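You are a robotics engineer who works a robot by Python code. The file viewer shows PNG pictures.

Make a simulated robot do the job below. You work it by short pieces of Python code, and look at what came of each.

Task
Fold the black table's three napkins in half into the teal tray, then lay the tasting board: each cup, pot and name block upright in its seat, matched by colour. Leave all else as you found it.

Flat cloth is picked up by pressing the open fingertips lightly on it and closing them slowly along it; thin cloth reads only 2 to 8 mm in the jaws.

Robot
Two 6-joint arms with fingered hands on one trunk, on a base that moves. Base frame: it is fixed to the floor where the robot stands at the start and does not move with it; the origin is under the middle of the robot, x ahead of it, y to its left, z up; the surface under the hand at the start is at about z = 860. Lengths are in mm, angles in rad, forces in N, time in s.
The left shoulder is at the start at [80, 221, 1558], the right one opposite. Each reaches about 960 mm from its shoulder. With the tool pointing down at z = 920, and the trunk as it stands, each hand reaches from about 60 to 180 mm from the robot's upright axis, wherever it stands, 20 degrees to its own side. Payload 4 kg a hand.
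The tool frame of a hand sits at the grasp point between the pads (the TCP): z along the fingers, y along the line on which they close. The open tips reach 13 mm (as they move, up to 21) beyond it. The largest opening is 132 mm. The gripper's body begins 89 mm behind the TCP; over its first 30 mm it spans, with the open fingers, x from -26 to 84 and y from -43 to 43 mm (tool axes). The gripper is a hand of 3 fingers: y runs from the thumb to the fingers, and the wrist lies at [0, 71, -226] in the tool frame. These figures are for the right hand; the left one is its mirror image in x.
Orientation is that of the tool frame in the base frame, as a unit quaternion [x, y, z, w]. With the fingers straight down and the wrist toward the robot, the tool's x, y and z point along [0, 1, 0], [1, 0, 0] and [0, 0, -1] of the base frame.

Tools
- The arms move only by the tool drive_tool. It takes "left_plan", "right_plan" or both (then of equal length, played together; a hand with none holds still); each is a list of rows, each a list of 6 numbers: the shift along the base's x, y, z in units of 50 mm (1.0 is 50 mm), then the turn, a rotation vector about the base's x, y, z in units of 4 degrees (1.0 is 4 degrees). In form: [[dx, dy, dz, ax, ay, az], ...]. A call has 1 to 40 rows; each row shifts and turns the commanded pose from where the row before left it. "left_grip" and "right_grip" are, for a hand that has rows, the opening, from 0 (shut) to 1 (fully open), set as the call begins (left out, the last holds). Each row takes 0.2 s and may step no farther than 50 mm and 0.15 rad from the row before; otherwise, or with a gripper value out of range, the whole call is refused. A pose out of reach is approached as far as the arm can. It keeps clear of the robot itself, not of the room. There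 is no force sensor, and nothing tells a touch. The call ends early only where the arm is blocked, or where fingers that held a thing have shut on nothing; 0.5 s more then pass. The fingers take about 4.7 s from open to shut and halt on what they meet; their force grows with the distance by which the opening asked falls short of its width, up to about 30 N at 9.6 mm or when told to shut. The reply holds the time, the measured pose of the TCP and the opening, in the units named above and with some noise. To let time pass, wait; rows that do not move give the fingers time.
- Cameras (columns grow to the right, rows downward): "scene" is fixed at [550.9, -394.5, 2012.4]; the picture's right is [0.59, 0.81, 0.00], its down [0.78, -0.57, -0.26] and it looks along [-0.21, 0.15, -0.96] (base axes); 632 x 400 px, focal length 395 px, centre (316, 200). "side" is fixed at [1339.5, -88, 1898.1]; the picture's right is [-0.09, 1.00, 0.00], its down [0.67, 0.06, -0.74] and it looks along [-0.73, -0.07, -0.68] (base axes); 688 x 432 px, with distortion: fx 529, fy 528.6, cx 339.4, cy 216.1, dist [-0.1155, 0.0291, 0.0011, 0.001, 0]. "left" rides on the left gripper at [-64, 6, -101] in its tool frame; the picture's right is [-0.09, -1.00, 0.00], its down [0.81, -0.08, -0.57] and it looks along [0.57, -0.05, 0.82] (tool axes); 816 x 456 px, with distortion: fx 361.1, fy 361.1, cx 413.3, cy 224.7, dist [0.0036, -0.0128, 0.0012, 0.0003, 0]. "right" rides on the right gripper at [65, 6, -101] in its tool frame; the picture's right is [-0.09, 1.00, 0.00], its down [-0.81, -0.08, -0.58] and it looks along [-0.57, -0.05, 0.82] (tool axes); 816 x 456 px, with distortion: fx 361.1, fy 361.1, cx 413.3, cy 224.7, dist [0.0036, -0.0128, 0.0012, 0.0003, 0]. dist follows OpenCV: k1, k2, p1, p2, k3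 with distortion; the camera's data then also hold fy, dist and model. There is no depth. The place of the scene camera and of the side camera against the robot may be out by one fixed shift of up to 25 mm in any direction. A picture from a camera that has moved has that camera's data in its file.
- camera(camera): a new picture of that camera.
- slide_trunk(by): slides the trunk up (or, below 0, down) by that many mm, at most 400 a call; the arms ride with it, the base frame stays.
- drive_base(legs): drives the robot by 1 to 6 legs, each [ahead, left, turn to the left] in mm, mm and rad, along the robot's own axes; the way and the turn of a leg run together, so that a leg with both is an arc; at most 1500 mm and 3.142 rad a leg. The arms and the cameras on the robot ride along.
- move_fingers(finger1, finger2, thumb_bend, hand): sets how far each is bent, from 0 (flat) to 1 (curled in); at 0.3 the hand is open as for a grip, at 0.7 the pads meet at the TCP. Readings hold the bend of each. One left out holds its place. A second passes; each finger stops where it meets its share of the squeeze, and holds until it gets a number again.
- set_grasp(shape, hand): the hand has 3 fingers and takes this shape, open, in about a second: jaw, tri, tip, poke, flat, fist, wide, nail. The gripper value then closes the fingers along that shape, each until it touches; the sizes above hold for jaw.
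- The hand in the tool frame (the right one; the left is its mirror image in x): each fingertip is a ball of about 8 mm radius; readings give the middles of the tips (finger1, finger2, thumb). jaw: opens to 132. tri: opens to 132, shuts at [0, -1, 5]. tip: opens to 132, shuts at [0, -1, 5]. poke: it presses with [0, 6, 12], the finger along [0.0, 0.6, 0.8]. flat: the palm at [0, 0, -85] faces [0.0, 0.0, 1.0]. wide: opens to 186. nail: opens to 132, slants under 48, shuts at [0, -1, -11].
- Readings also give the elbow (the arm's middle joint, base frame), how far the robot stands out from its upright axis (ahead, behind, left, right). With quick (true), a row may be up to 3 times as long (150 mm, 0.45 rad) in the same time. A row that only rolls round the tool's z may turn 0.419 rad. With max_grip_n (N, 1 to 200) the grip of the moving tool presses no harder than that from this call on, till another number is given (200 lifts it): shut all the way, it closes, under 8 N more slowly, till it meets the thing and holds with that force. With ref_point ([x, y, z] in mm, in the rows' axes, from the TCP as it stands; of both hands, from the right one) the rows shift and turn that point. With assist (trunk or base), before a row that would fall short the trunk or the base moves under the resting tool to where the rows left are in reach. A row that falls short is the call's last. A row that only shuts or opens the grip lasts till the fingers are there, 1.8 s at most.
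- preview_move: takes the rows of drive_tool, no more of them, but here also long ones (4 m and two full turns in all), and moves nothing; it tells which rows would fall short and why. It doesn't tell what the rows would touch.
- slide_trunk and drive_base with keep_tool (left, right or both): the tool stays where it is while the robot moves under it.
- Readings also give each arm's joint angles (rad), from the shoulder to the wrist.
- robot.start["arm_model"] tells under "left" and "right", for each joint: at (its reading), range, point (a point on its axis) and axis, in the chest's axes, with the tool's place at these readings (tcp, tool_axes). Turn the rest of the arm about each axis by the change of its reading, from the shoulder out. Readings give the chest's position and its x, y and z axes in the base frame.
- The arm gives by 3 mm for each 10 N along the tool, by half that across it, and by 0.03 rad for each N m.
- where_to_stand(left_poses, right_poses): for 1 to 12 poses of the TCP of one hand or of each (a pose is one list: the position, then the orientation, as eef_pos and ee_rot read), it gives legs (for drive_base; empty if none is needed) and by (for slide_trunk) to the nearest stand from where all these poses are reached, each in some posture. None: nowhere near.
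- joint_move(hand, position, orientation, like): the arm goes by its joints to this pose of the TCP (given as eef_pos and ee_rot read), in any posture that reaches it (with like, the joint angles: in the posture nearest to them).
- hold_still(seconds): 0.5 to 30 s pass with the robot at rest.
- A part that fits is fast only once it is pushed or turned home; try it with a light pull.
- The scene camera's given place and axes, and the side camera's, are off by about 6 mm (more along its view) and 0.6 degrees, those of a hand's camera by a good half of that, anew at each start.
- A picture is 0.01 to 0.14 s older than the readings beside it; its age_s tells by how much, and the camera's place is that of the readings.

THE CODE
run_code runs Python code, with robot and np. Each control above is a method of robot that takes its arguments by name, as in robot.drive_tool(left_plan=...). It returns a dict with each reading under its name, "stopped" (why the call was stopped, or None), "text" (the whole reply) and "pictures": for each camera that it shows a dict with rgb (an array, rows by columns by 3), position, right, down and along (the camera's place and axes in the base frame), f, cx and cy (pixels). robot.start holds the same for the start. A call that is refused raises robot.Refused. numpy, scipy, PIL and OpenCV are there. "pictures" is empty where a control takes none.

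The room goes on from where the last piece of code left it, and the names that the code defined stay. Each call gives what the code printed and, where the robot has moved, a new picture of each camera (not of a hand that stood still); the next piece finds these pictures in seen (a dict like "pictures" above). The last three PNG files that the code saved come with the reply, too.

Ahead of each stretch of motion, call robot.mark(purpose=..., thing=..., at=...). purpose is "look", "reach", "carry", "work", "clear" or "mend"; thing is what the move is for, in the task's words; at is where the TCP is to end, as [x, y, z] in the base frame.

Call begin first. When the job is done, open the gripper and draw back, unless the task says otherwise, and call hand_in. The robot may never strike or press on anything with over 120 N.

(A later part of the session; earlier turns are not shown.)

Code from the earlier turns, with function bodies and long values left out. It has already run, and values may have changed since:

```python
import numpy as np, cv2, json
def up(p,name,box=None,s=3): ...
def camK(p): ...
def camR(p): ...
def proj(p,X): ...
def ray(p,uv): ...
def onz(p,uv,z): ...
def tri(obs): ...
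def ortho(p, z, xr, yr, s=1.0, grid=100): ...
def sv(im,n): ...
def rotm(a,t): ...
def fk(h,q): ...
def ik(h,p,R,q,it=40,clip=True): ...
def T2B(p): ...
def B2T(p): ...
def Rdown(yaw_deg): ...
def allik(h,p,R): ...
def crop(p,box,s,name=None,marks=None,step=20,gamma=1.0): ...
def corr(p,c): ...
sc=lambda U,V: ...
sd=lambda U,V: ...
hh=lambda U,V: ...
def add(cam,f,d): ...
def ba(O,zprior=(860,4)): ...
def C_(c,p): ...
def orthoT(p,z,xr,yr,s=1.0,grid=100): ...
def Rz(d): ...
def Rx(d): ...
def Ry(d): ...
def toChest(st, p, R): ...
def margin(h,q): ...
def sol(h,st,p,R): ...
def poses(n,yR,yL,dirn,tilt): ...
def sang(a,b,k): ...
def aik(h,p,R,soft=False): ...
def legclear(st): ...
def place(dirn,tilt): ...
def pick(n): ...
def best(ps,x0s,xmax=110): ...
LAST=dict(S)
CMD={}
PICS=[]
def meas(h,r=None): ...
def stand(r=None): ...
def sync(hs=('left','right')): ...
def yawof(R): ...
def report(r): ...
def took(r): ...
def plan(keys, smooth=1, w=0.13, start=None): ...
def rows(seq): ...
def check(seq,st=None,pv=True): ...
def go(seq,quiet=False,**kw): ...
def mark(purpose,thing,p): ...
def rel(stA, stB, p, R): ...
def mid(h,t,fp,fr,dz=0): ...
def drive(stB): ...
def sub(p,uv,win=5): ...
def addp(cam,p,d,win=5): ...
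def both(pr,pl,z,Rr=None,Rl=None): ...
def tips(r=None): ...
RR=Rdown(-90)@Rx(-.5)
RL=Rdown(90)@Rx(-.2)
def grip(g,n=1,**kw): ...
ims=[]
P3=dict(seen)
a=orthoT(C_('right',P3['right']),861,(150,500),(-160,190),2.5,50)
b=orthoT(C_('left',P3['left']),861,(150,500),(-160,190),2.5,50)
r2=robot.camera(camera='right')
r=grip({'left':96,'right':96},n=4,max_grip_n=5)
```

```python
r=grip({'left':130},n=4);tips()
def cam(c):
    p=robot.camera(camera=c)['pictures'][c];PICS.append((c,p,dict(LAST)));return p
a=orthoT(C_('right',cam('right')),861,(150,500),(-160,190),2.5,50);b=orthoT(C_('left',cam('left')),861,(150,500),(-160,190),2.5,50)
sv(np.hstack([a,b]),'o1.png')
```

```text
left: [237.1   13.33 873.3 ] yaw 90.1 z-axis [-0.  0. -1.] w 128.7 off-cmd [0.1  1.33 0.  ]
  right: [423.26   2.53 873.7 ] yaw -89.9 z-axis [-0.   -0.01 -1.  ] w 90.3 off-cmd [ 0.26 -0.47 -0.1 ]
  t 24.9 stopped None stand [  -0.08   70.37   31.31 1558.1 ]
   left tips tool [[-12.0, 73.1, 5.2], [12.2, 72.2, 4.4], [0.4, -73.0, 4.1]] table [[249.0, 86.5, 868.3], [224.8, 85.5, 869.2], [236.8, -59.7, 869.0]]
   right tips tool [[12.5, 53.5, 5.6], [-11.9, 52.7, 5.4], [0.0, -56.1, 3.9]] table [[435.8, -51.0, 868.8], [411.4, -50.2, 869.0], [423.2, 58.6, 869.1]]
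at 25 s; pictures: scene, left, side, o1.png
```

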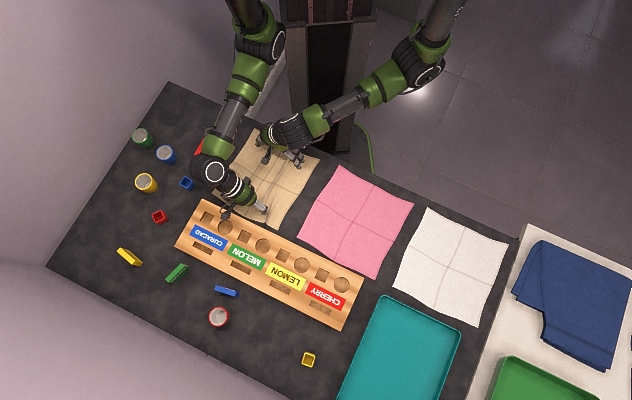

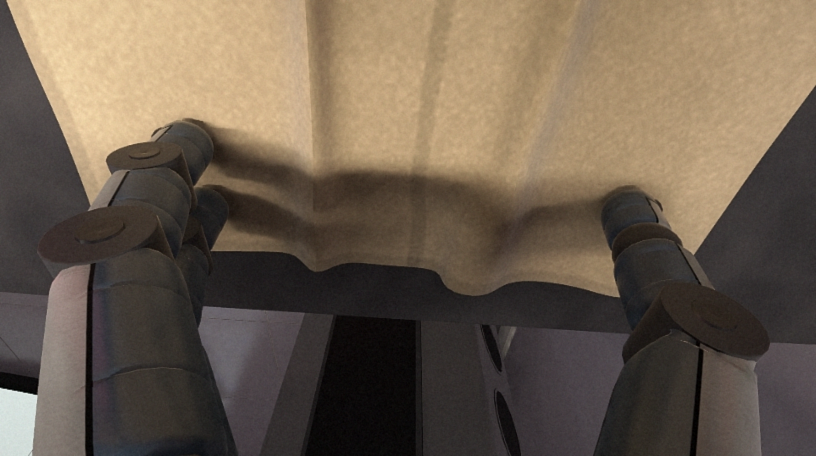

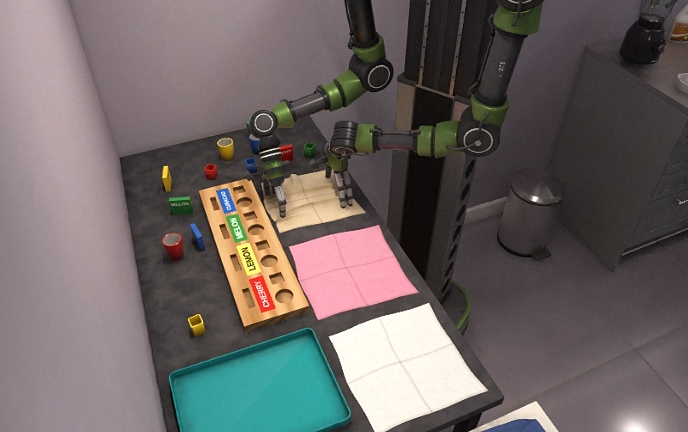

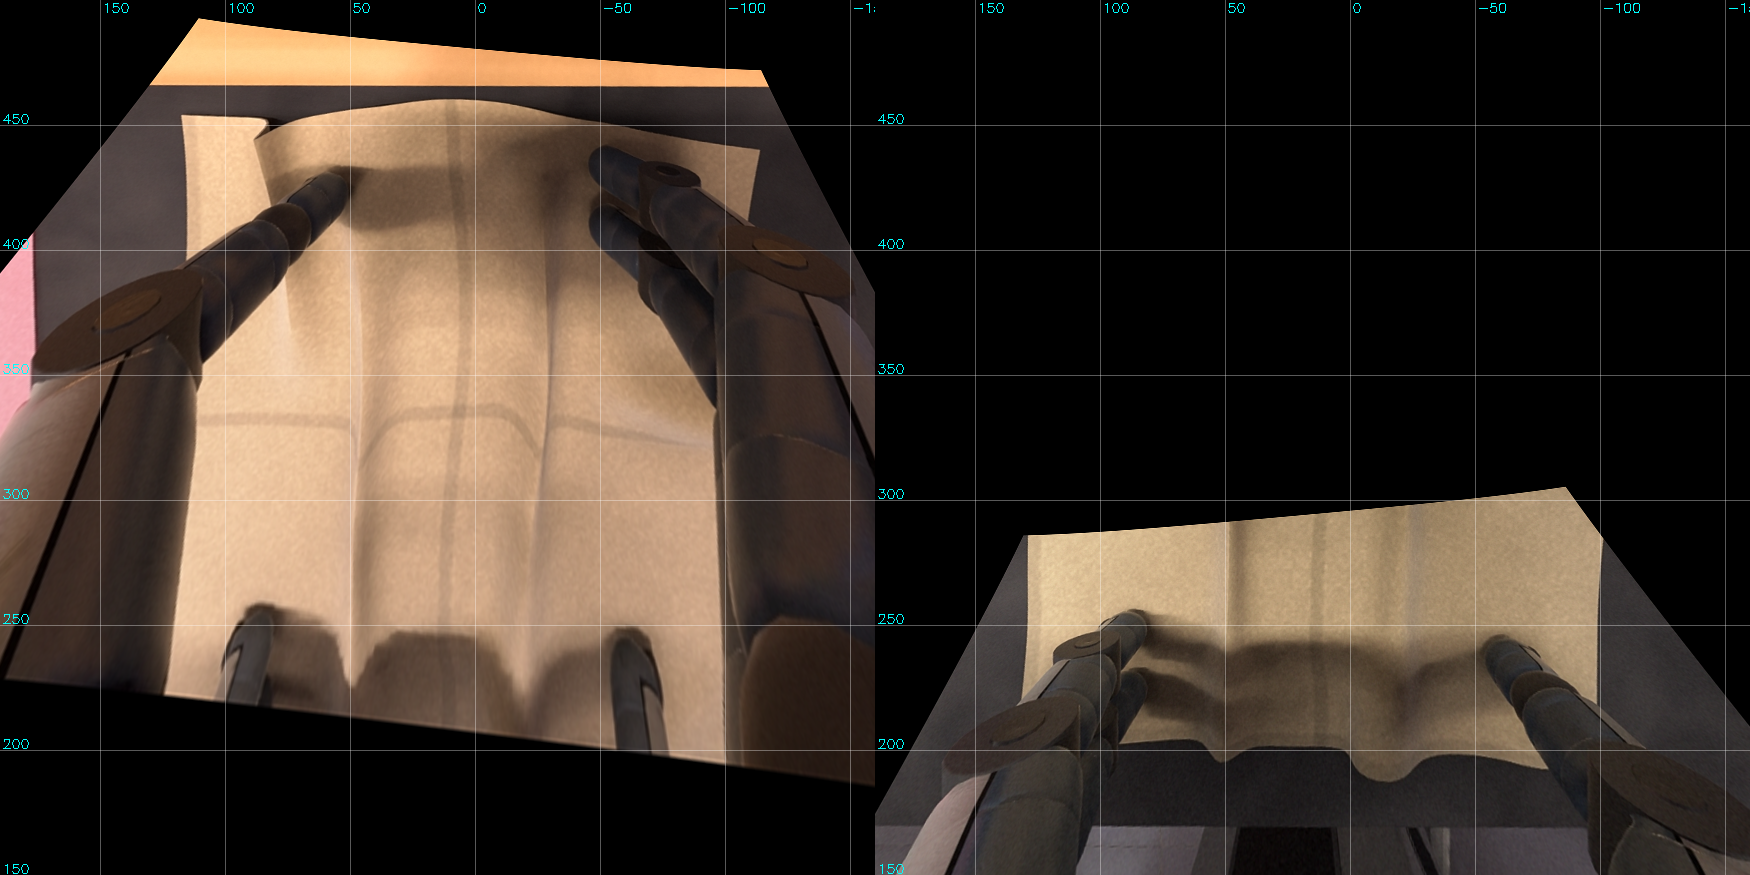

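```python
pr,pl=(423,9),(237,14)
RR=Rdown(-90)@Rx(-1.3);RL=Rdown(90)@Rx(-1.3)
mark('mend','beige napkin',[423,9,874])
r=go(plan([(both(pr,pl,896,RR,RL),-2)],smooth=0),quiet=True)
r=grip({'left':32,'right':32},n=1,max_grip_n=200);tips()
```

```text
left: [236.88  15.7  894.6 ] yaw 90.2 z-axis [ 0.    0.03 -1.  ] w 32.7 off-cmd [-0.12  1.7  -1.4 ]
  right: [423.57   8.25 894.2 ] yaw -89.9 z-axis [ 0.   -0.02 -1.  ] w 32.4 off-cmd [ 0.57 -0.75 -1.8 ]
  t 28.1 stopped None stand [  -0.08   70.37   31.31 1558.1 ]
   left tips tool [[-11.2, 24.2, 4.9], [12.3, 24.4, 5.0], [0.0, -24.9, 3.6]] table [[248.0, 40.1, 890.3], [224.5, 40.2, 890.2], [237.0, -9.1, 890.4]]
   right tips tool [[11.8, 23.9, 4.5], [-11.5, 23.9, 4.7], [0.2, -24.5, 4.1]] table [[435.4, -15.7, 890.3], [412.1, -15.8, 890.1], [423.7, 32.7, 889.5]]
at 28 s; pictures: scene, right, left, side
```

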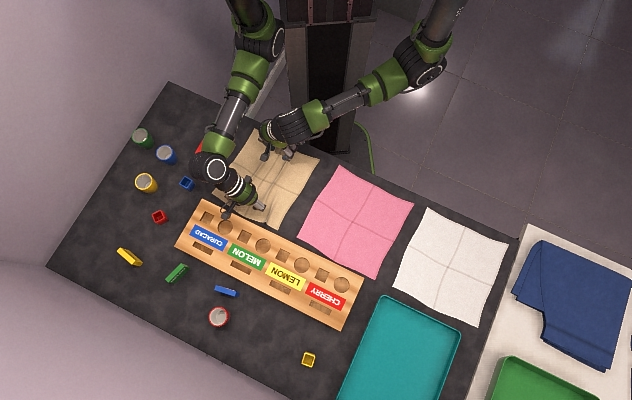

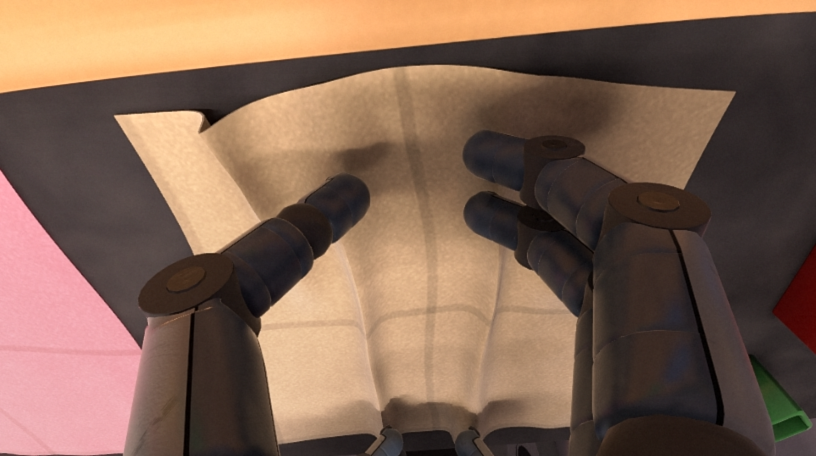

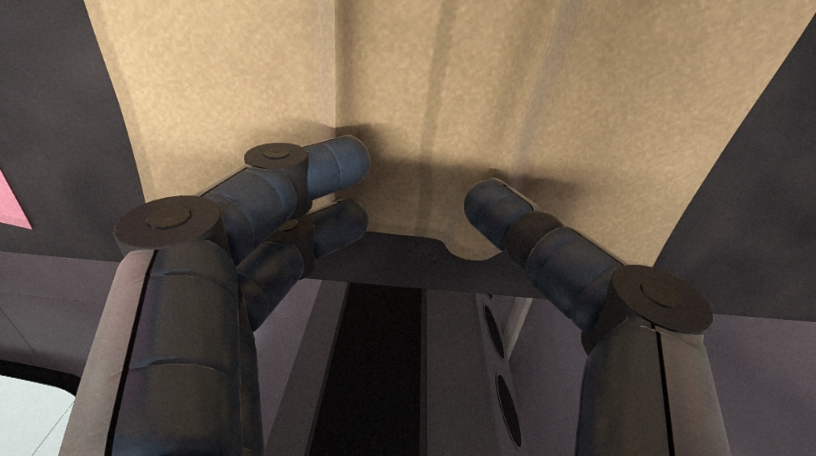

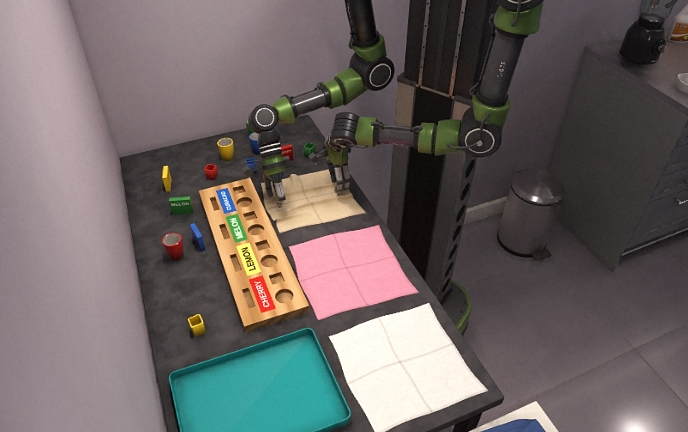

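```python
mark('work','beige napkin',[423,9,873])
r=go(plan([(both(pr,pl,878,RR,RL),-2),(both(pr,pl,873.2,RR,RL),-2)],smooth=0));tips()
r=grip({'left':0,'right':0},n=1,max_grip_n=5);tips()
```

```text
left: [236.99  14.63 875.1 ] yaw 90.1 z-axis [ 0.    0.02 -1.  ] w 32.4 off-cmd [-0.01  0.63  1.9 ]
  right: [423.31   8.62 874.7 ] yaw -89.9 z-axis [ 0.   -0.02 -1.  ] w 33.0 off-cmd [ 0.31 -0.38  1.5 ]
  t 29.5 stopped None stand [  -0.08   70.37   31.31 1558.3 ]
   left tips tool [[-11.2, 24.2, 4.9], [12.3, 24.4, 5.0], [-0.1, -23.9, 4.1]] table [[248.2, 38.9, 870.7], [224.7, 39.1, 870.5], [237.2, -9.2, 870.5]]
   right tips tool [[11.8, 23.9, 4.5], [-11.5, 23.9, 4.7], [0.4, -24.8, 2.6]] table [[435.2, -15.3, 870.6], [411.9, -15.4, 870.4], [423.7, 33.4, 871.7]]
  left: [237.18  14.98 875.  ] yaw 90.1 z-axis [ 0.    0.02 -1.  ] w 12.6 off-cmd [0.18 0.98 1.8 ]
  right: [423.51   9.87 874.8 ] yaw -89.9 z-axis [ 0.   -0.02 -1.  ] w 8.7 off-cmd [0.51 0.87 1.6 ]
  t 31.9 stopped None stand [  -0.08   70.37   31.42 1558.2 ]
   left tips tool [[-12.6, 0.3, 5.0], [12.1, 8.7, 5.2], [-0.1, -23.9, 4.1]] table [[249.8, 15.4, 870.1], [225.1, 23.8, 869.9], [237.3, -8.8, 870.4]]
   right tips tool [[12.7, 0.4, 4.9], [-12.0, 3.2, 4.5], [0.6, -21.6, 3.6]] table [[436.2, 9.4, 869.9], [411.5, 6.6, 870.3], [424.1, 31.4, 870.8]]
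at 32 s; pictures: scene, right, left, side
```

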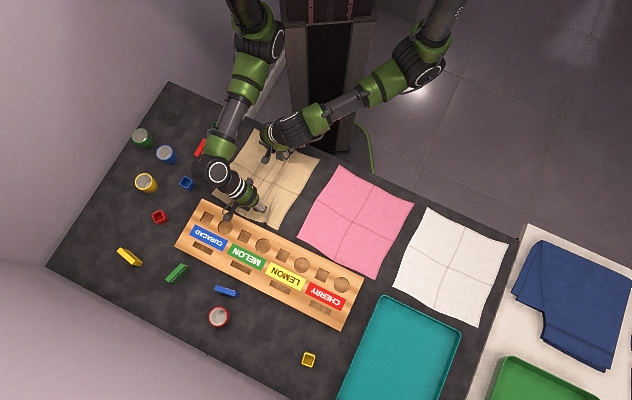

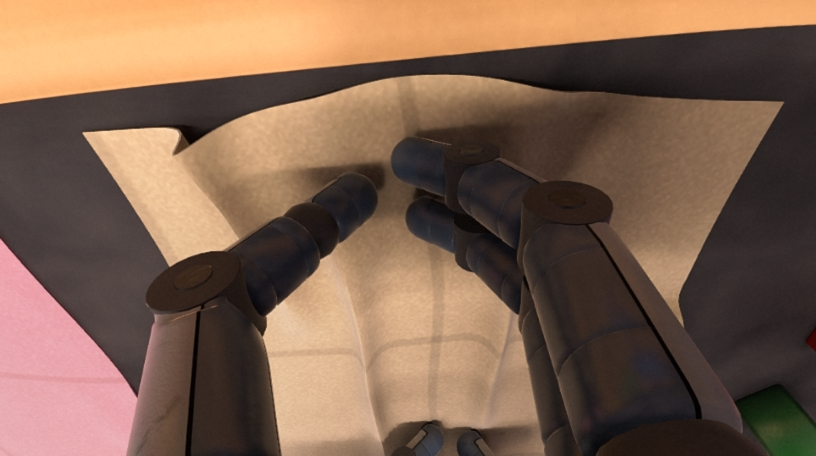

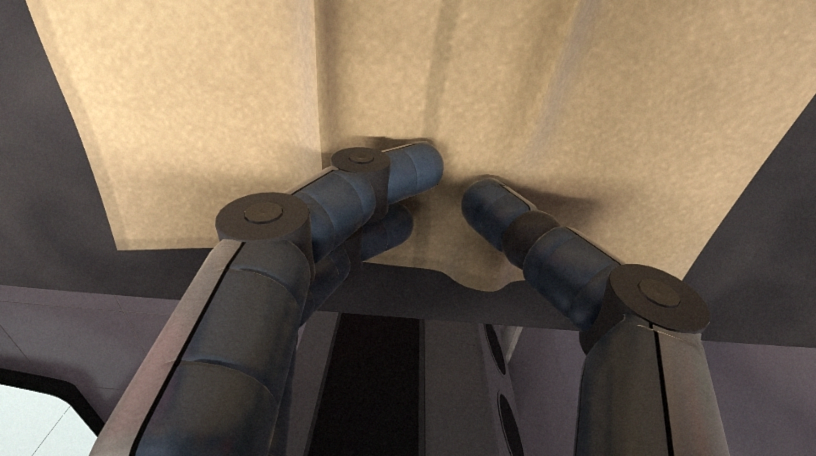

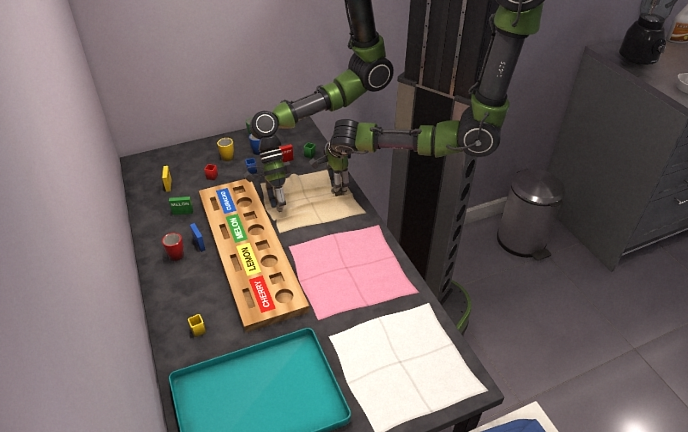

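```python
RR=Rdown(-90);RL=Rdown(90)
pr,pl=(423,9),(237,14.5)
mark('mend','beige napkin',[423,9,873])
r=go(plan([(both(pr,pl,883,RR,RL),-1),(both(pr,pl,883,RR,RL),-5)],smooth=0),left_grip=40/132,right_grip=40/132,max_grip_n=200);tips()
r=go(plan([(both(pr,pl,873,RR,RL),-3)],smooth=0));tips()
for h in('left','right'):print(h,meas(h)[1][:,2]*1000)
```

```text
left: [236.58  15.98 881.9 ] yaw 90.1 z-axis [-0.    0.01 -1.  ] w 40.2 off-cmd [-0.42  1.48 -1.1 ]
  right: [423.25   8.31 881.3 ] yaw -89.9 z-axis [-0.   -0.01 -1.  ] w 39.6 off-cmd [ 0.25 -0.69 -1.7 ]
  t 33.3 stopped None stand [  -0.08   70.37   31.31 1558.1 ]
   left tips tool [[-11.1, 28.5, 4.9], [12.3, 28.2, 5.1], [-0.9, -29.3, 3.8]] table [[247.6, 44.5, 877.2], [224.2, 44.2, 877.1], [237.5, -13.3, 877.8]]
   right tips tool [[11.4, 27.9, 4.3], [-12.1, 28.1, 5.0], [-0.7, -29.5, 3.5]] table [[434.7, -19.6, 877.2], [411.2, -19.9, 876.6], [422.5, 37.8, 877.6]]
  left: [237.06  15.39 874.9 ] yaw 90.2 z-axis [ 0.  0. -1.] w 40.5 off-cmd [0.06 0.89 1.9 ]
  right: [423.35   8.71 874.7 ] yaw -89.9 z-axis [ 0.   -0.01 -1.  ] w 40.2 off-cmd [ 0.35 -0.29  1.7 ]
  t 34.5 stopped None stand [  -0.08   70.37   31.31 1558.4 ]
   left tips tool [[-11.1, 28.5, 4.9], [11.6, 28.9, 5.1], [0.3, -28.8, 3.5]] table [[248.1, 43.9, 870.1], [225.4, 44.3, 869.9], [236.9, -13.4, 871.3]]
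   right tips tool [[11.4, 27.9, 4.3], [-12.1, 28.1, 5.0], [0.6, -28.1, 3.7]] table [[434.8, -19.2, 870.7], [411.3, -19.5, 869.9], [423.9, 36.8, 870.8]]
left [   2.39    3.78 -999.99]
right [   0.71   -8.91 -999.96]
at 34 s; pictures: scene, right, left, side
```

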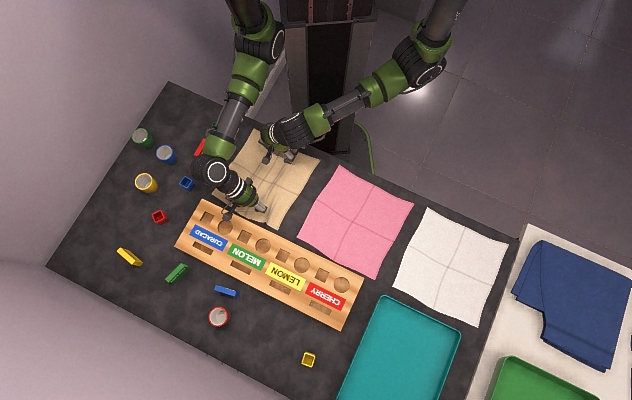

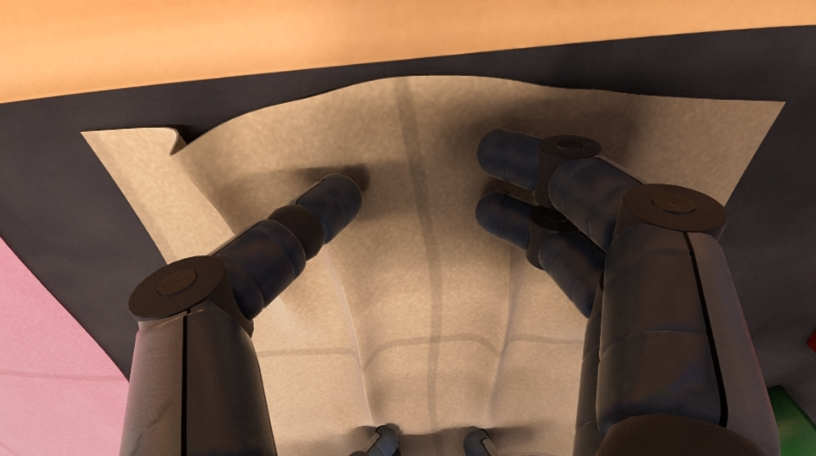

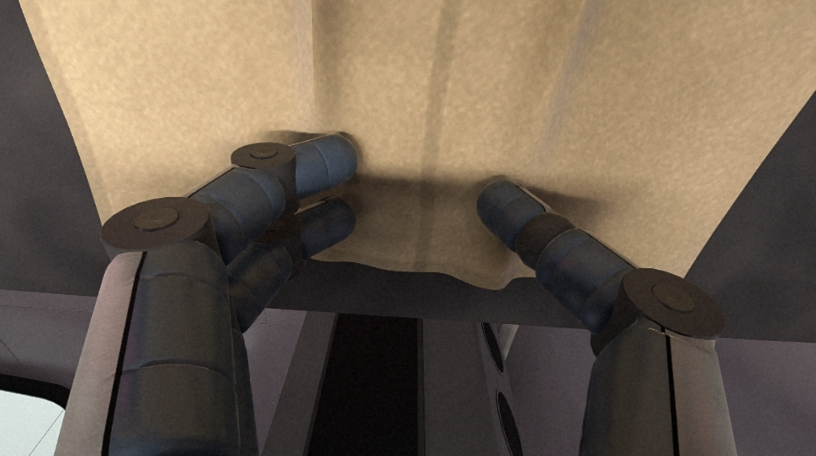

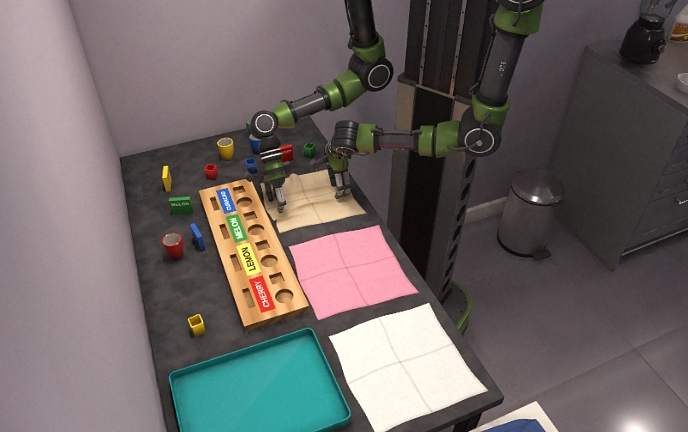

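```python
RR=Rdown(-90)@Rx(1.4);RL=Rdown(90)@Rx(1.0)
r=go(plan([(both(pr,pl,872.7,RR,RL),-1)],smooth=0));tips()
for h in('left','right'):print(h,meas(h)[1][:,2]*1000)
```

```text
left: [237.16  16.01 874.8 ] yaw 90.2 z-axis [-0.   -0.01 -1.  ] w 40.8 off-cmd [0.16 1.51 2.1 ]
  right: [423.42   7.54 874.9 ] yaw -89.9 z-axis [ 0.    0.02 -1.  ] w 39.3 off-cmd [ 0.42 -1.46  2.2 ]
  t 35.3 stopped None stand [  -0.08   70.37   31.31 1558.2 ]
   left tips tool [[-11.1, 28.5, 4.9], [11.5, 27.5, 5.7], [0.3, -28.8, 3.5]] table [[248.2, 44.5, 869.7], [225.6, 43.4, 868.9], [237.0, -12.8, 871.5]]
   right tips tool [[11.4, 27.9, 4.3], [-12.1, 28.1, 5.0], [-0.1, -28.2, 5.0]] table [[434.9, -20.3, 870.2], [411.4, -20.5, 869.4], [423.3, 35.8, 870.3]]
left [  -0.31   -7.21 -999.97]
right [   2.35   15.44 -999.88]
at 35 s; pictures: scene, side
```

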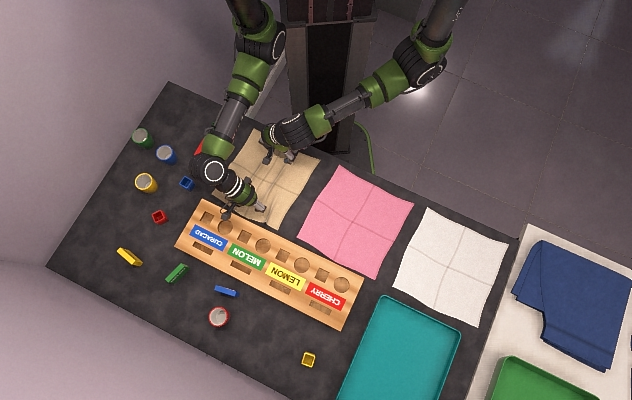

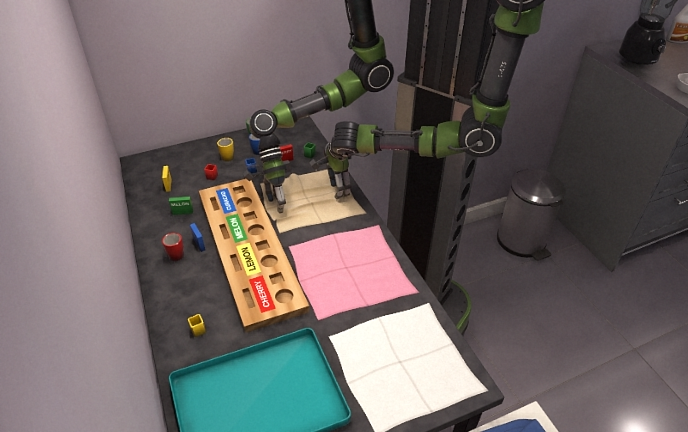

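```python
RR=Rdown(-90)@Rx(.8)
mark('work','beige napkin',[423,9,873])
r=go(plan([(both(pr,pl,872.7,RR,RL),-1),(both(pr,pl,872.7,RR,RL),-8)],smooth=0),left_grip=0,right_grip=0,max_grip_n=10);tips()
```

```text
left: [237.33  15.92 872.5 ] yaw 90.1 z-axis [-0.   -0.01 -1.  ] w 14.4 off-cmd [ 0.33  1.42 -0.2 ]
  right: [423.71   6.6  873.7 ] yaw -90.1 z-axis [ 0.    0.01 -1.  ] w 16.8 off-cmd [ 0.71 -2.4   1.  ]
  t 37.7 stopped None stand [   0.01   70.32   31.31 1558.  ]
   left tips tool [[-12.1, 11.8, 1.8], [12.0, 11.9, 2.8], [0.3, -4.7, 0.0]] table [[249.4, 27.7, 870.6], [225.3, 27.8, 869.6], [237.0, 11.2, 872.5]]
   right tips tool [[11.2, 23.9, 4.0], [-11.7, 19.9, 3.2], [-0.4, 0.3, -0.1]] table [[434.9, -17.3, 869.6], [412.0, -13.3, 870.3], [423.3, 6.3, 873.8]]
at 38 s; pictures: scene, right, left, side
```

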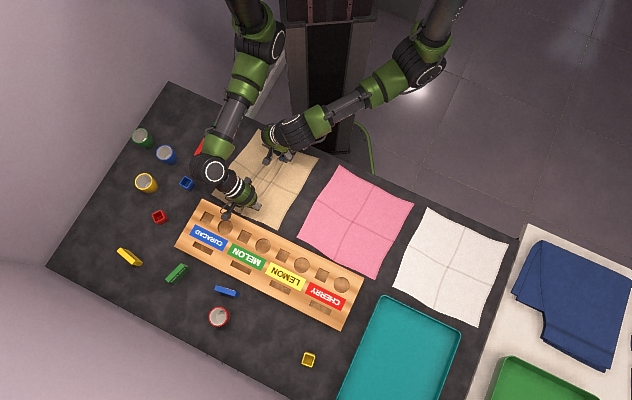

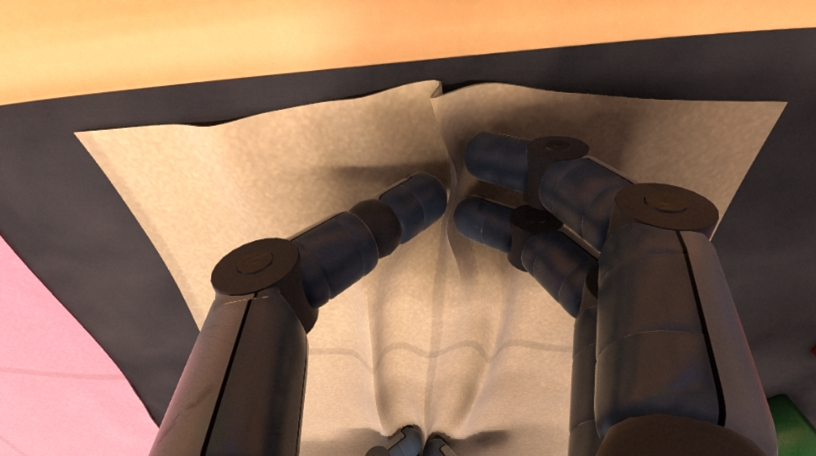

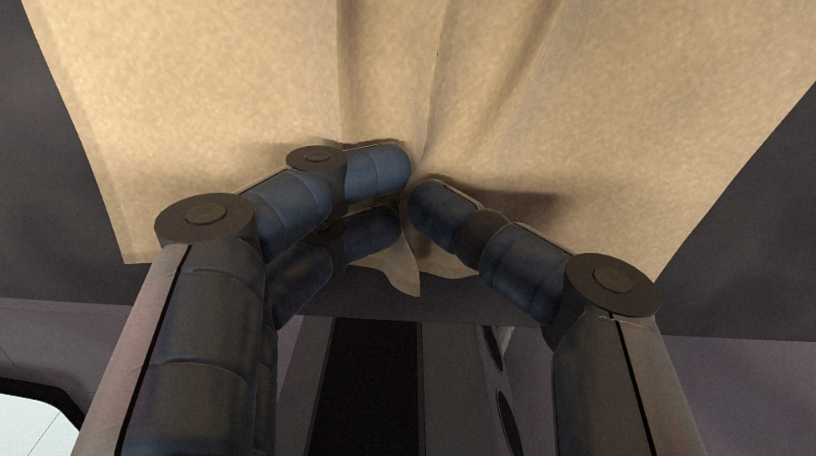

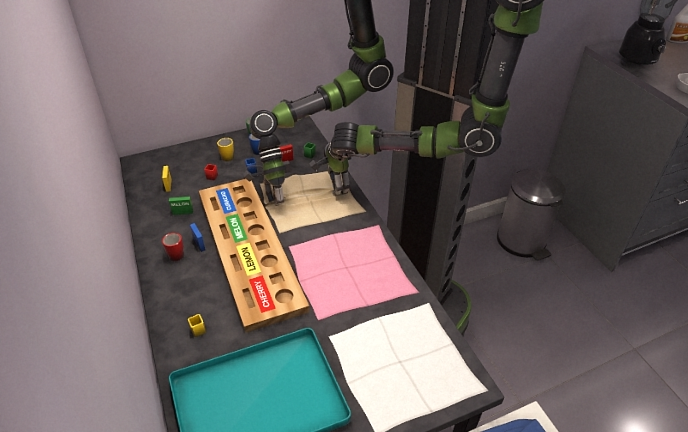

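```python
P4=dict(seen)
a=np.hstack([crop(P4['right'],(320,60,560,260),3.5,gamma=.7),crop(P4['left'],(300,110,540,310),3.5,gamma=.7)])
mark('carry','beige napkin',[423,7,905])
r=go(plan([(both(pr,pl,879,RR,RL),-3),(both((423,10),(237,13),905,RR,RL),8)],smooth=0));tips()
b=np.hstack([crop(cam('right'),(320,60,560,260),3.5,gamma=.7),crop(cam('left'),(300,110,540,310),3.5,gamma=.7)])
sv(np.vstack([a,b]),'a.png')
```

```text
left: [236.82  14.95 903.8 ] yaw 90.1 z-axis [-0.   -0.01 -1.  ] w 4.5 off-cmd [-0.18  1.95 -1.2 ]
  right: [422.92   9.16 903.4 ] yaw -89.9 z-axis [ 0.    0.01 -1.  ] w 3.9 off-cmd [-0.08 -0.84 -1.6 ]
  t 39.9 stopped None stand [  -0.08   70.37   31.31 1558.1 ]
   left tips tool [[-11.4, 9.0, 3.6], [12.4, 10.1, 4.0], [-0.3, -4.6, 0.6]] table [[248.2, 23.9, 900.1], [224.4, 25.0, 899.7], [237.1, 10.3, 903.3]]
   right tips tool [[12.3, 17.4, 4.5], [-12.4, 15.7, 3.9], [-0.6, 4.5, 0.9]] table [[435.2, -8.2, 898.7], [410.5, -6.5, 899.3], [422.3, 4.7, 902.4]]
at 40 s; pictures: scene, right, left, side, a.png
```

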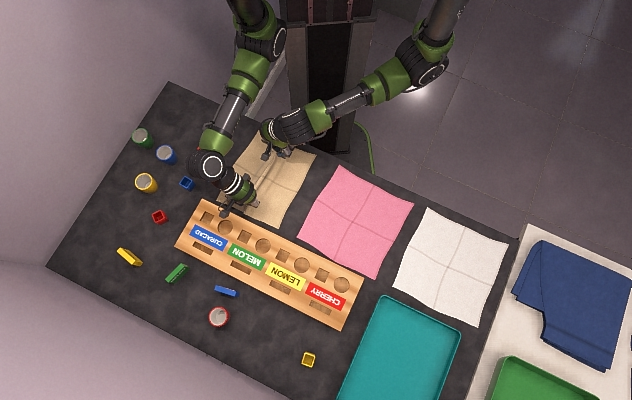

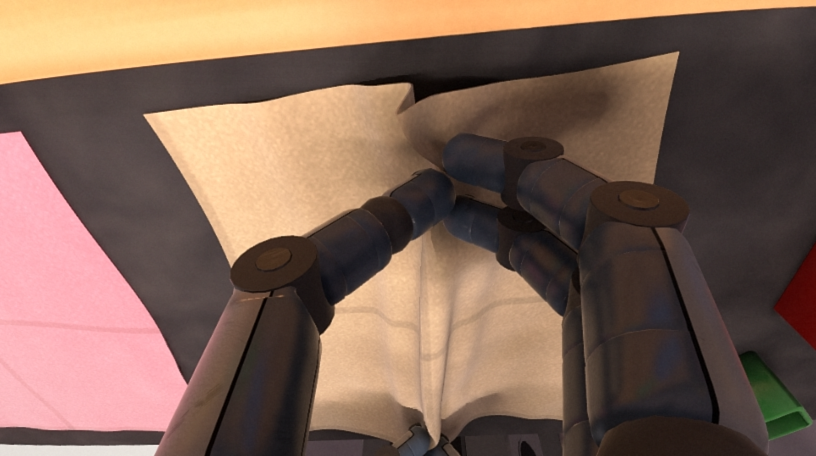

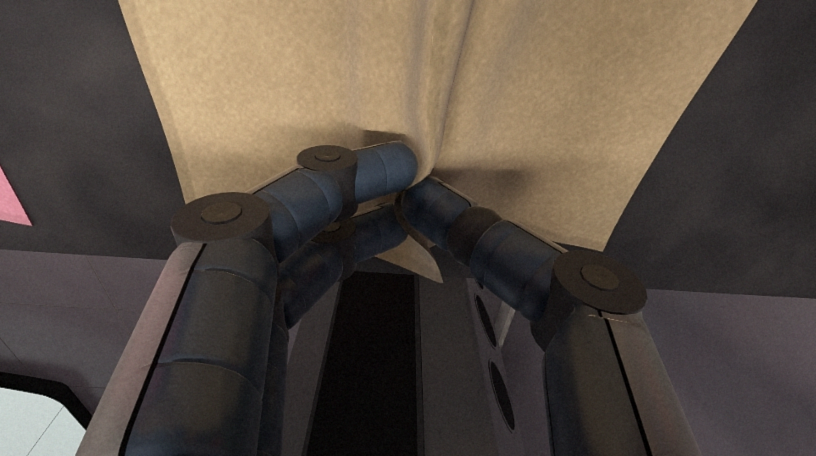

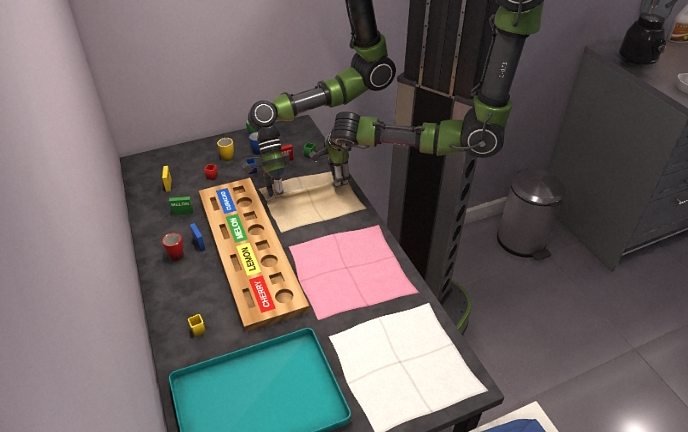

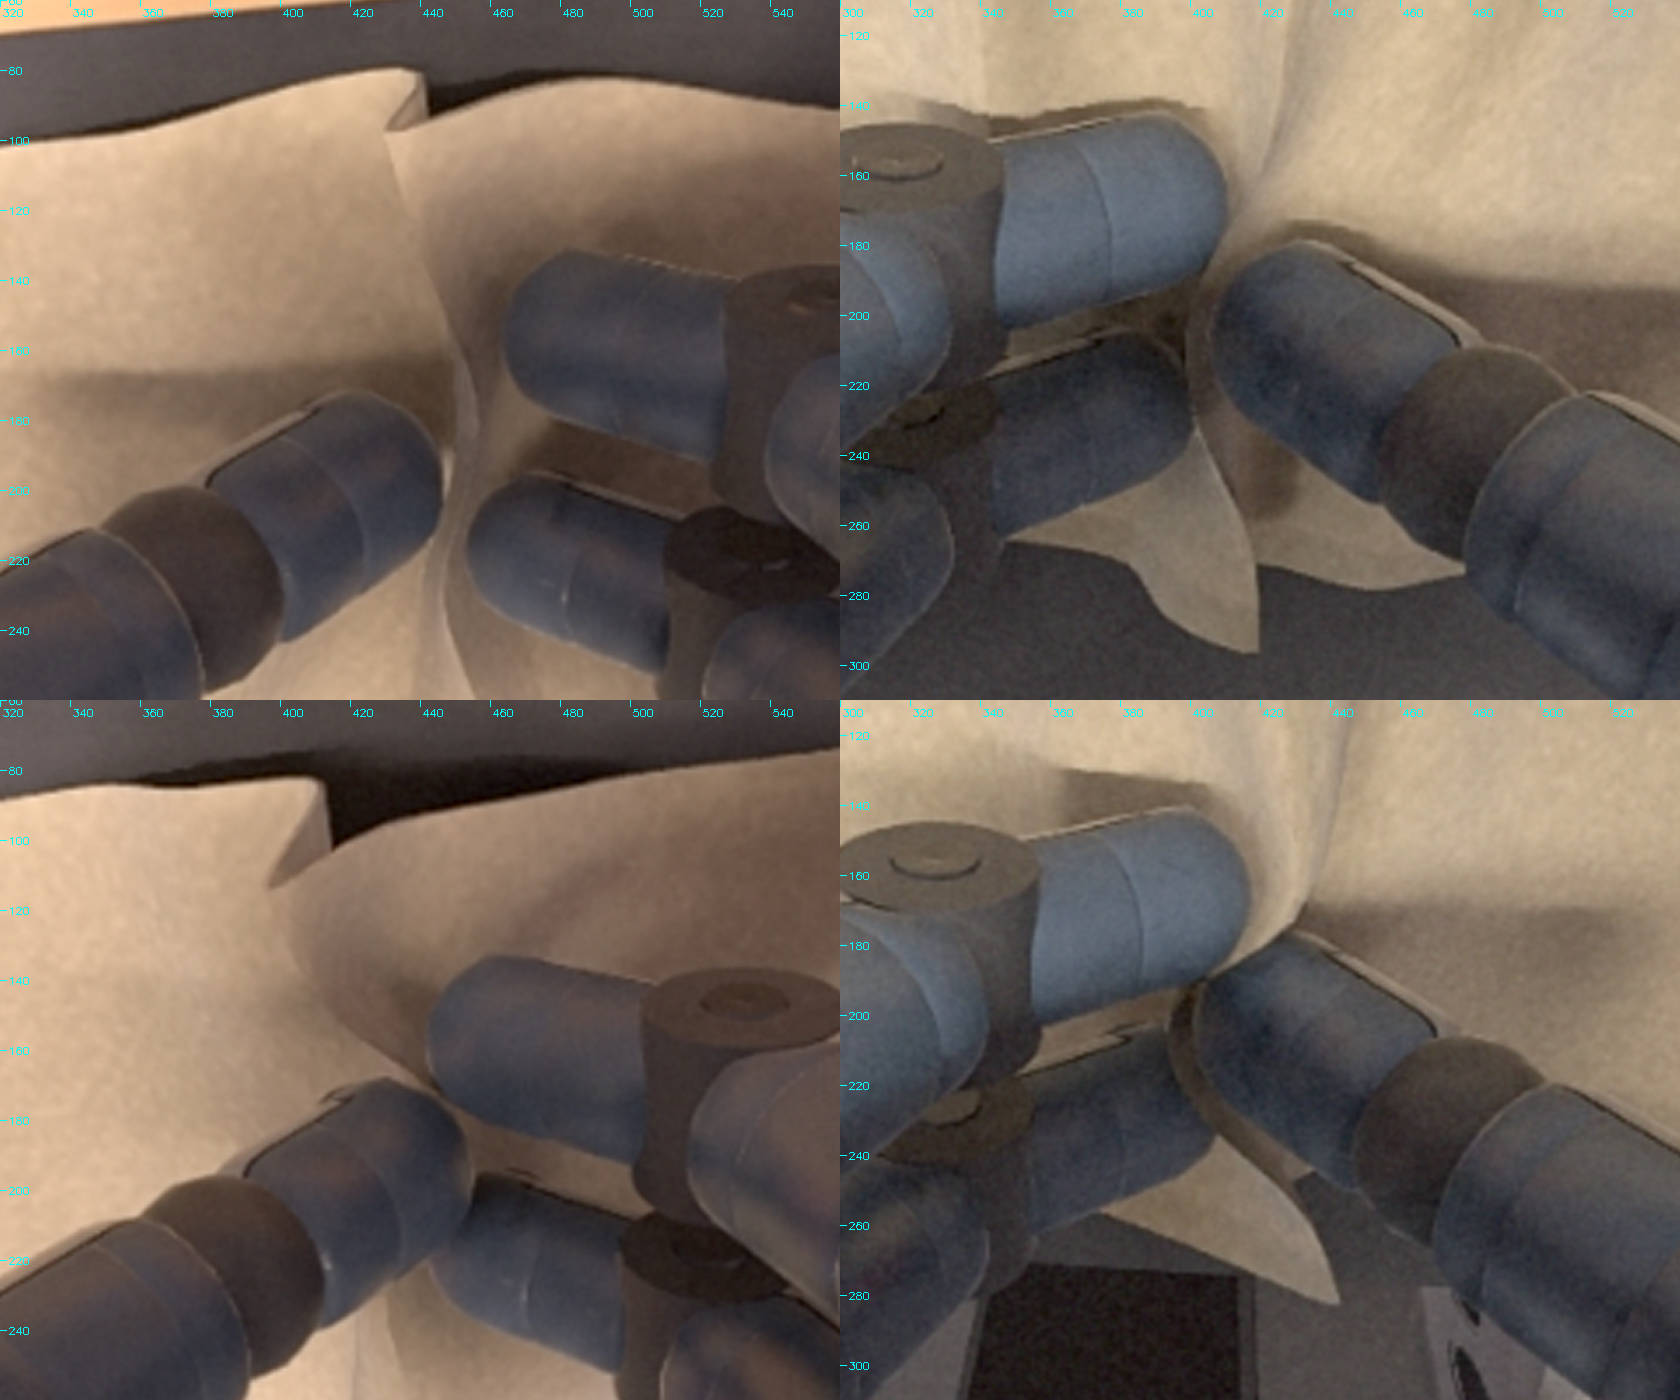

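```python
mark('carry','beige napkin',[423,12,1030])
RR=Rdown(-90);RL=Rdown(90)
seq=plan([(both((422,14),(238,12),1030,RR,RL),20)]);check(seq,pv=False)
r=go(seq);tips()
sv(np.hstack([crop(cam('side'),(220,90,400,260),5),crop(cam('scene'),(180,80,360,250),5)]),'b.png')
```

```text
left 9 rows; q min [-1.2  -0.07  1.59  0.54 -1.44  2.06] max [-1.19 -0.05  1.94  0.62 -1.13  2.28] maxstep 0.05
  right 9 rows; q min [ 0.47 -0.39  1.86  0.7  -1.74  1.56] max [ 0.49 -0.37  2.23  0.71 -1.48  1.82] maxstep 0.06
  left: [ 238.1    13.93 1029.3 ] yaw 90.1 z-axis [-0.  0. -1.] w 3.9 off-cmd [ 0.1   1.93 -0.7 ]
  right: [ 421.74   12.95 1028.3 ] yaw -89.9 z-axis [-0.  0. -1.] w 3.6 off-cmd [-0.26 -1.05 -1.7 ]
  t 42.1 stopped None stand [  -0.08   70.37   31.31 1558.1 ]
   left tips tool [[-11.4, 9.0, 3.6], [12.0, 9.2, 3.8], [-0.3, -3.9, 2.2]] table [[249.5, 23.0, 1025.7], [226.1, 23.1, 1025.5], [238.4, 10.0, 1027.1]]
   right tips tool [[12.3, 17.4, 4.5], [-12.4, 15.7, 3.9], [-0.6, 4.5, 0.9]] table [[434.1, -4.4, 1023.8], [409.4, -2.8, 1024.4], [421.2, 8.4, 1027.4]]
at 42 s; pictures: scene, right, left, side, b.png
```

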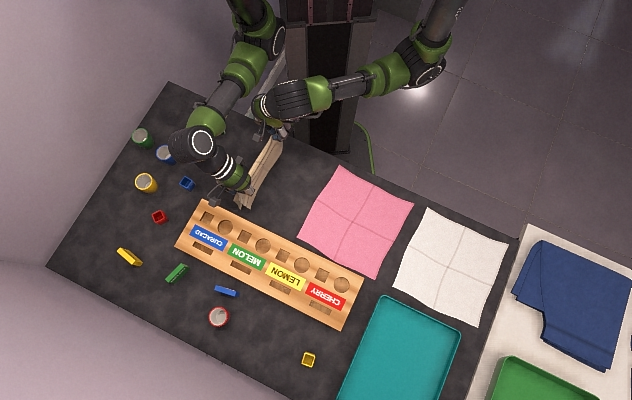

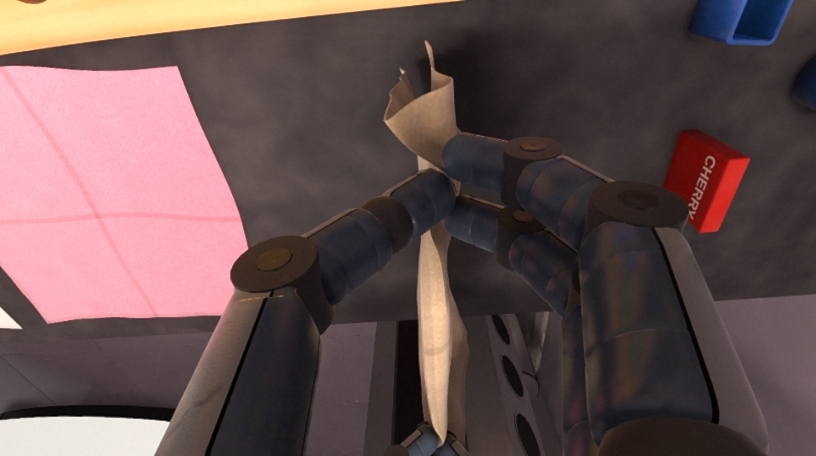

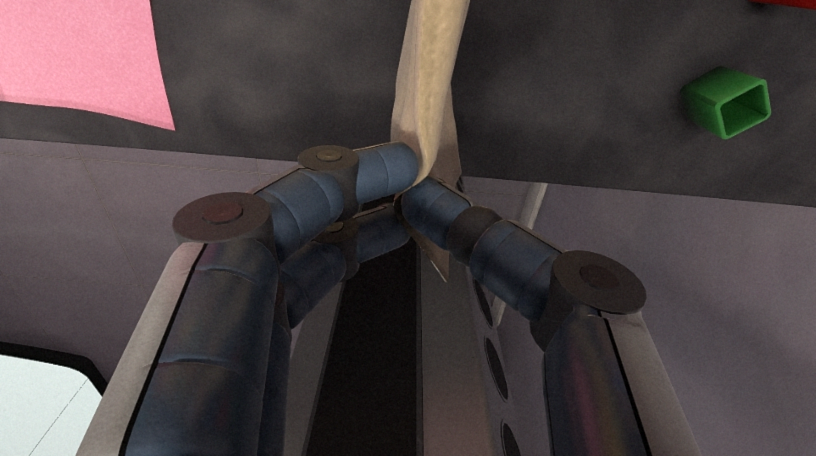

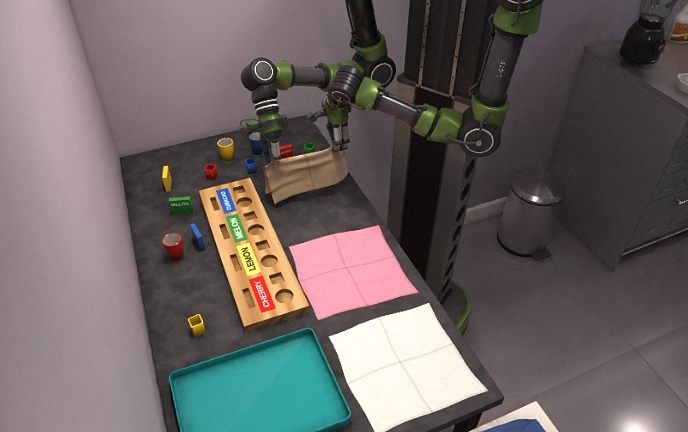

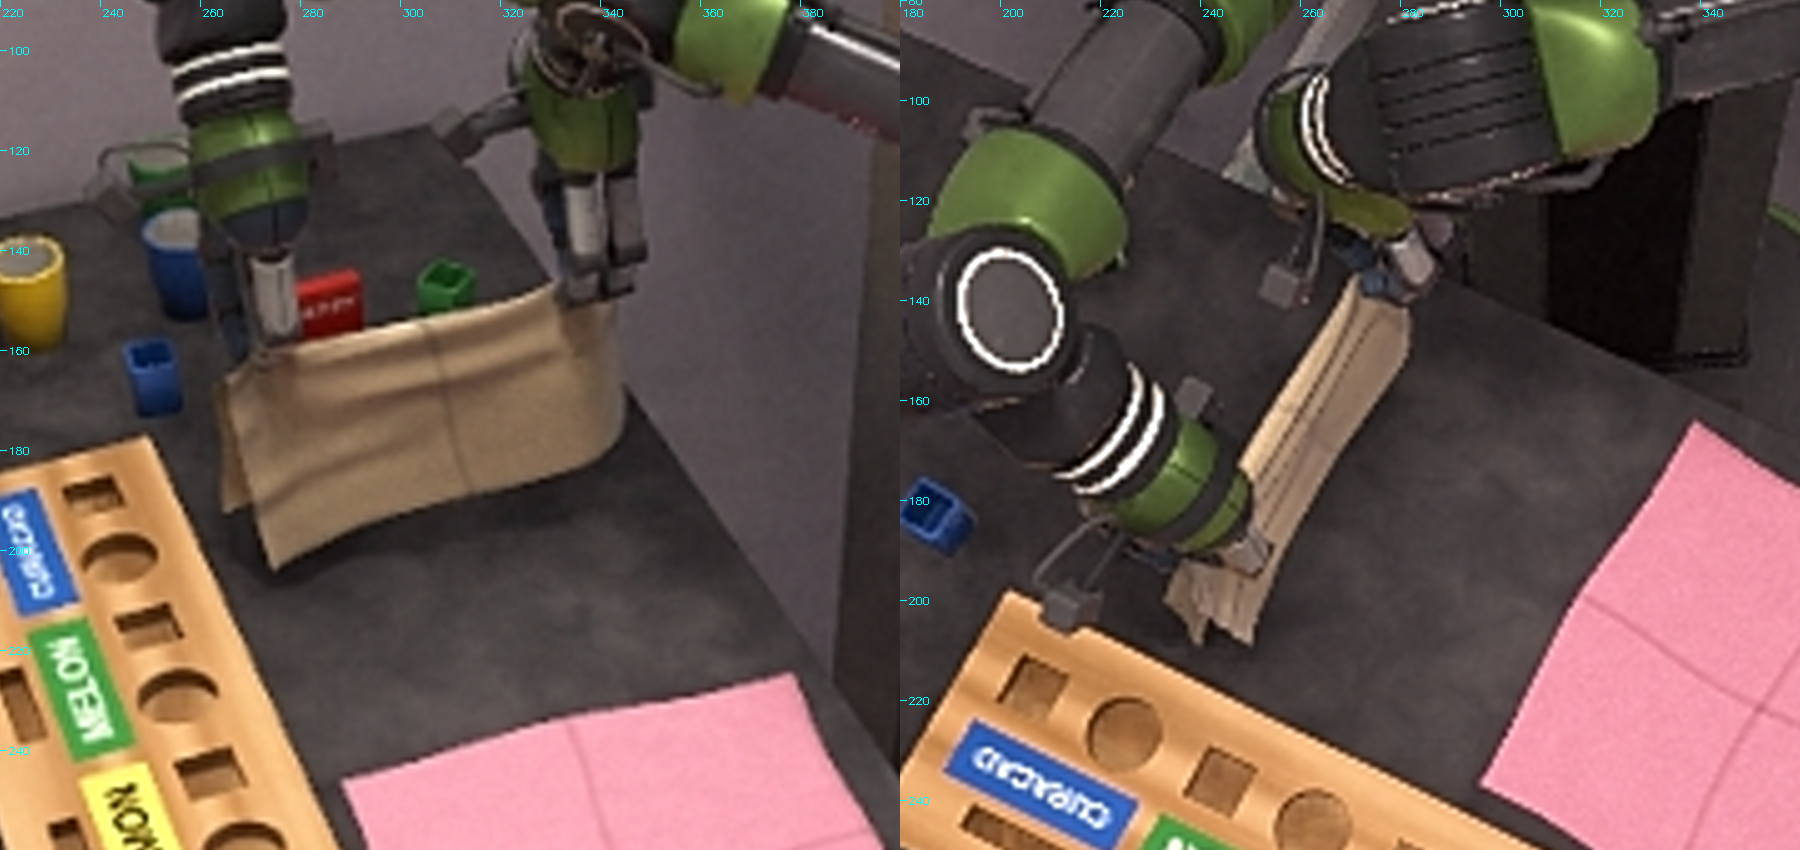

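```python
def triT(obs):
    X,e=tri([(C_(c,p),np.array(uv,float)) for c,p,uv in obs]);return B2T(X),e
P5=dict(seen)
print(triT([('side',P5['side'],(275,204.4)),('scene',P5['scene'],(250.4,209)),('right',P5['right'],(402,68))]))
print(triT([('side',P5['side'],(265.2,192.6)),('scene',P5['scene'],(240,208.6)),('right',P5['right'],(428,41))]))
ST_T=np.array([42,420,31.3,1558.])
print(legclear(ST_T))
mark('carry','beige napkin',[464,364,1030])
r=drive(ST_T)
```

```text
(array([434.56,  20.37, 877.97]), [array([-0.3,  0.1]), array([ 0.1, -0.3]), array([-0.4,  0.1])])
(array([454.02,   2.97, 916.11]), [array([ 0.1, -0. ]), array([-0.1,  0.2]), array([0.1, 0.9])])
73.1594875284722
  left: [ 277.43  365.03 1029.2 ] yaw 90.1 z-axis [ 0.  0. -1.] w 3.9 off-cmd [0. 0. 0.]
  right: [ 461.44  364.3  1028.6 ] yaw -89.9 z-axis [-0. -0. -1.] w 3.6 off-cmd [0. 0. 0.]
  t 45.4 stopped None stand [  39.71  422.12   31.25 1558.1 ]
at 46 s; pictures: scene, right, left, side
```

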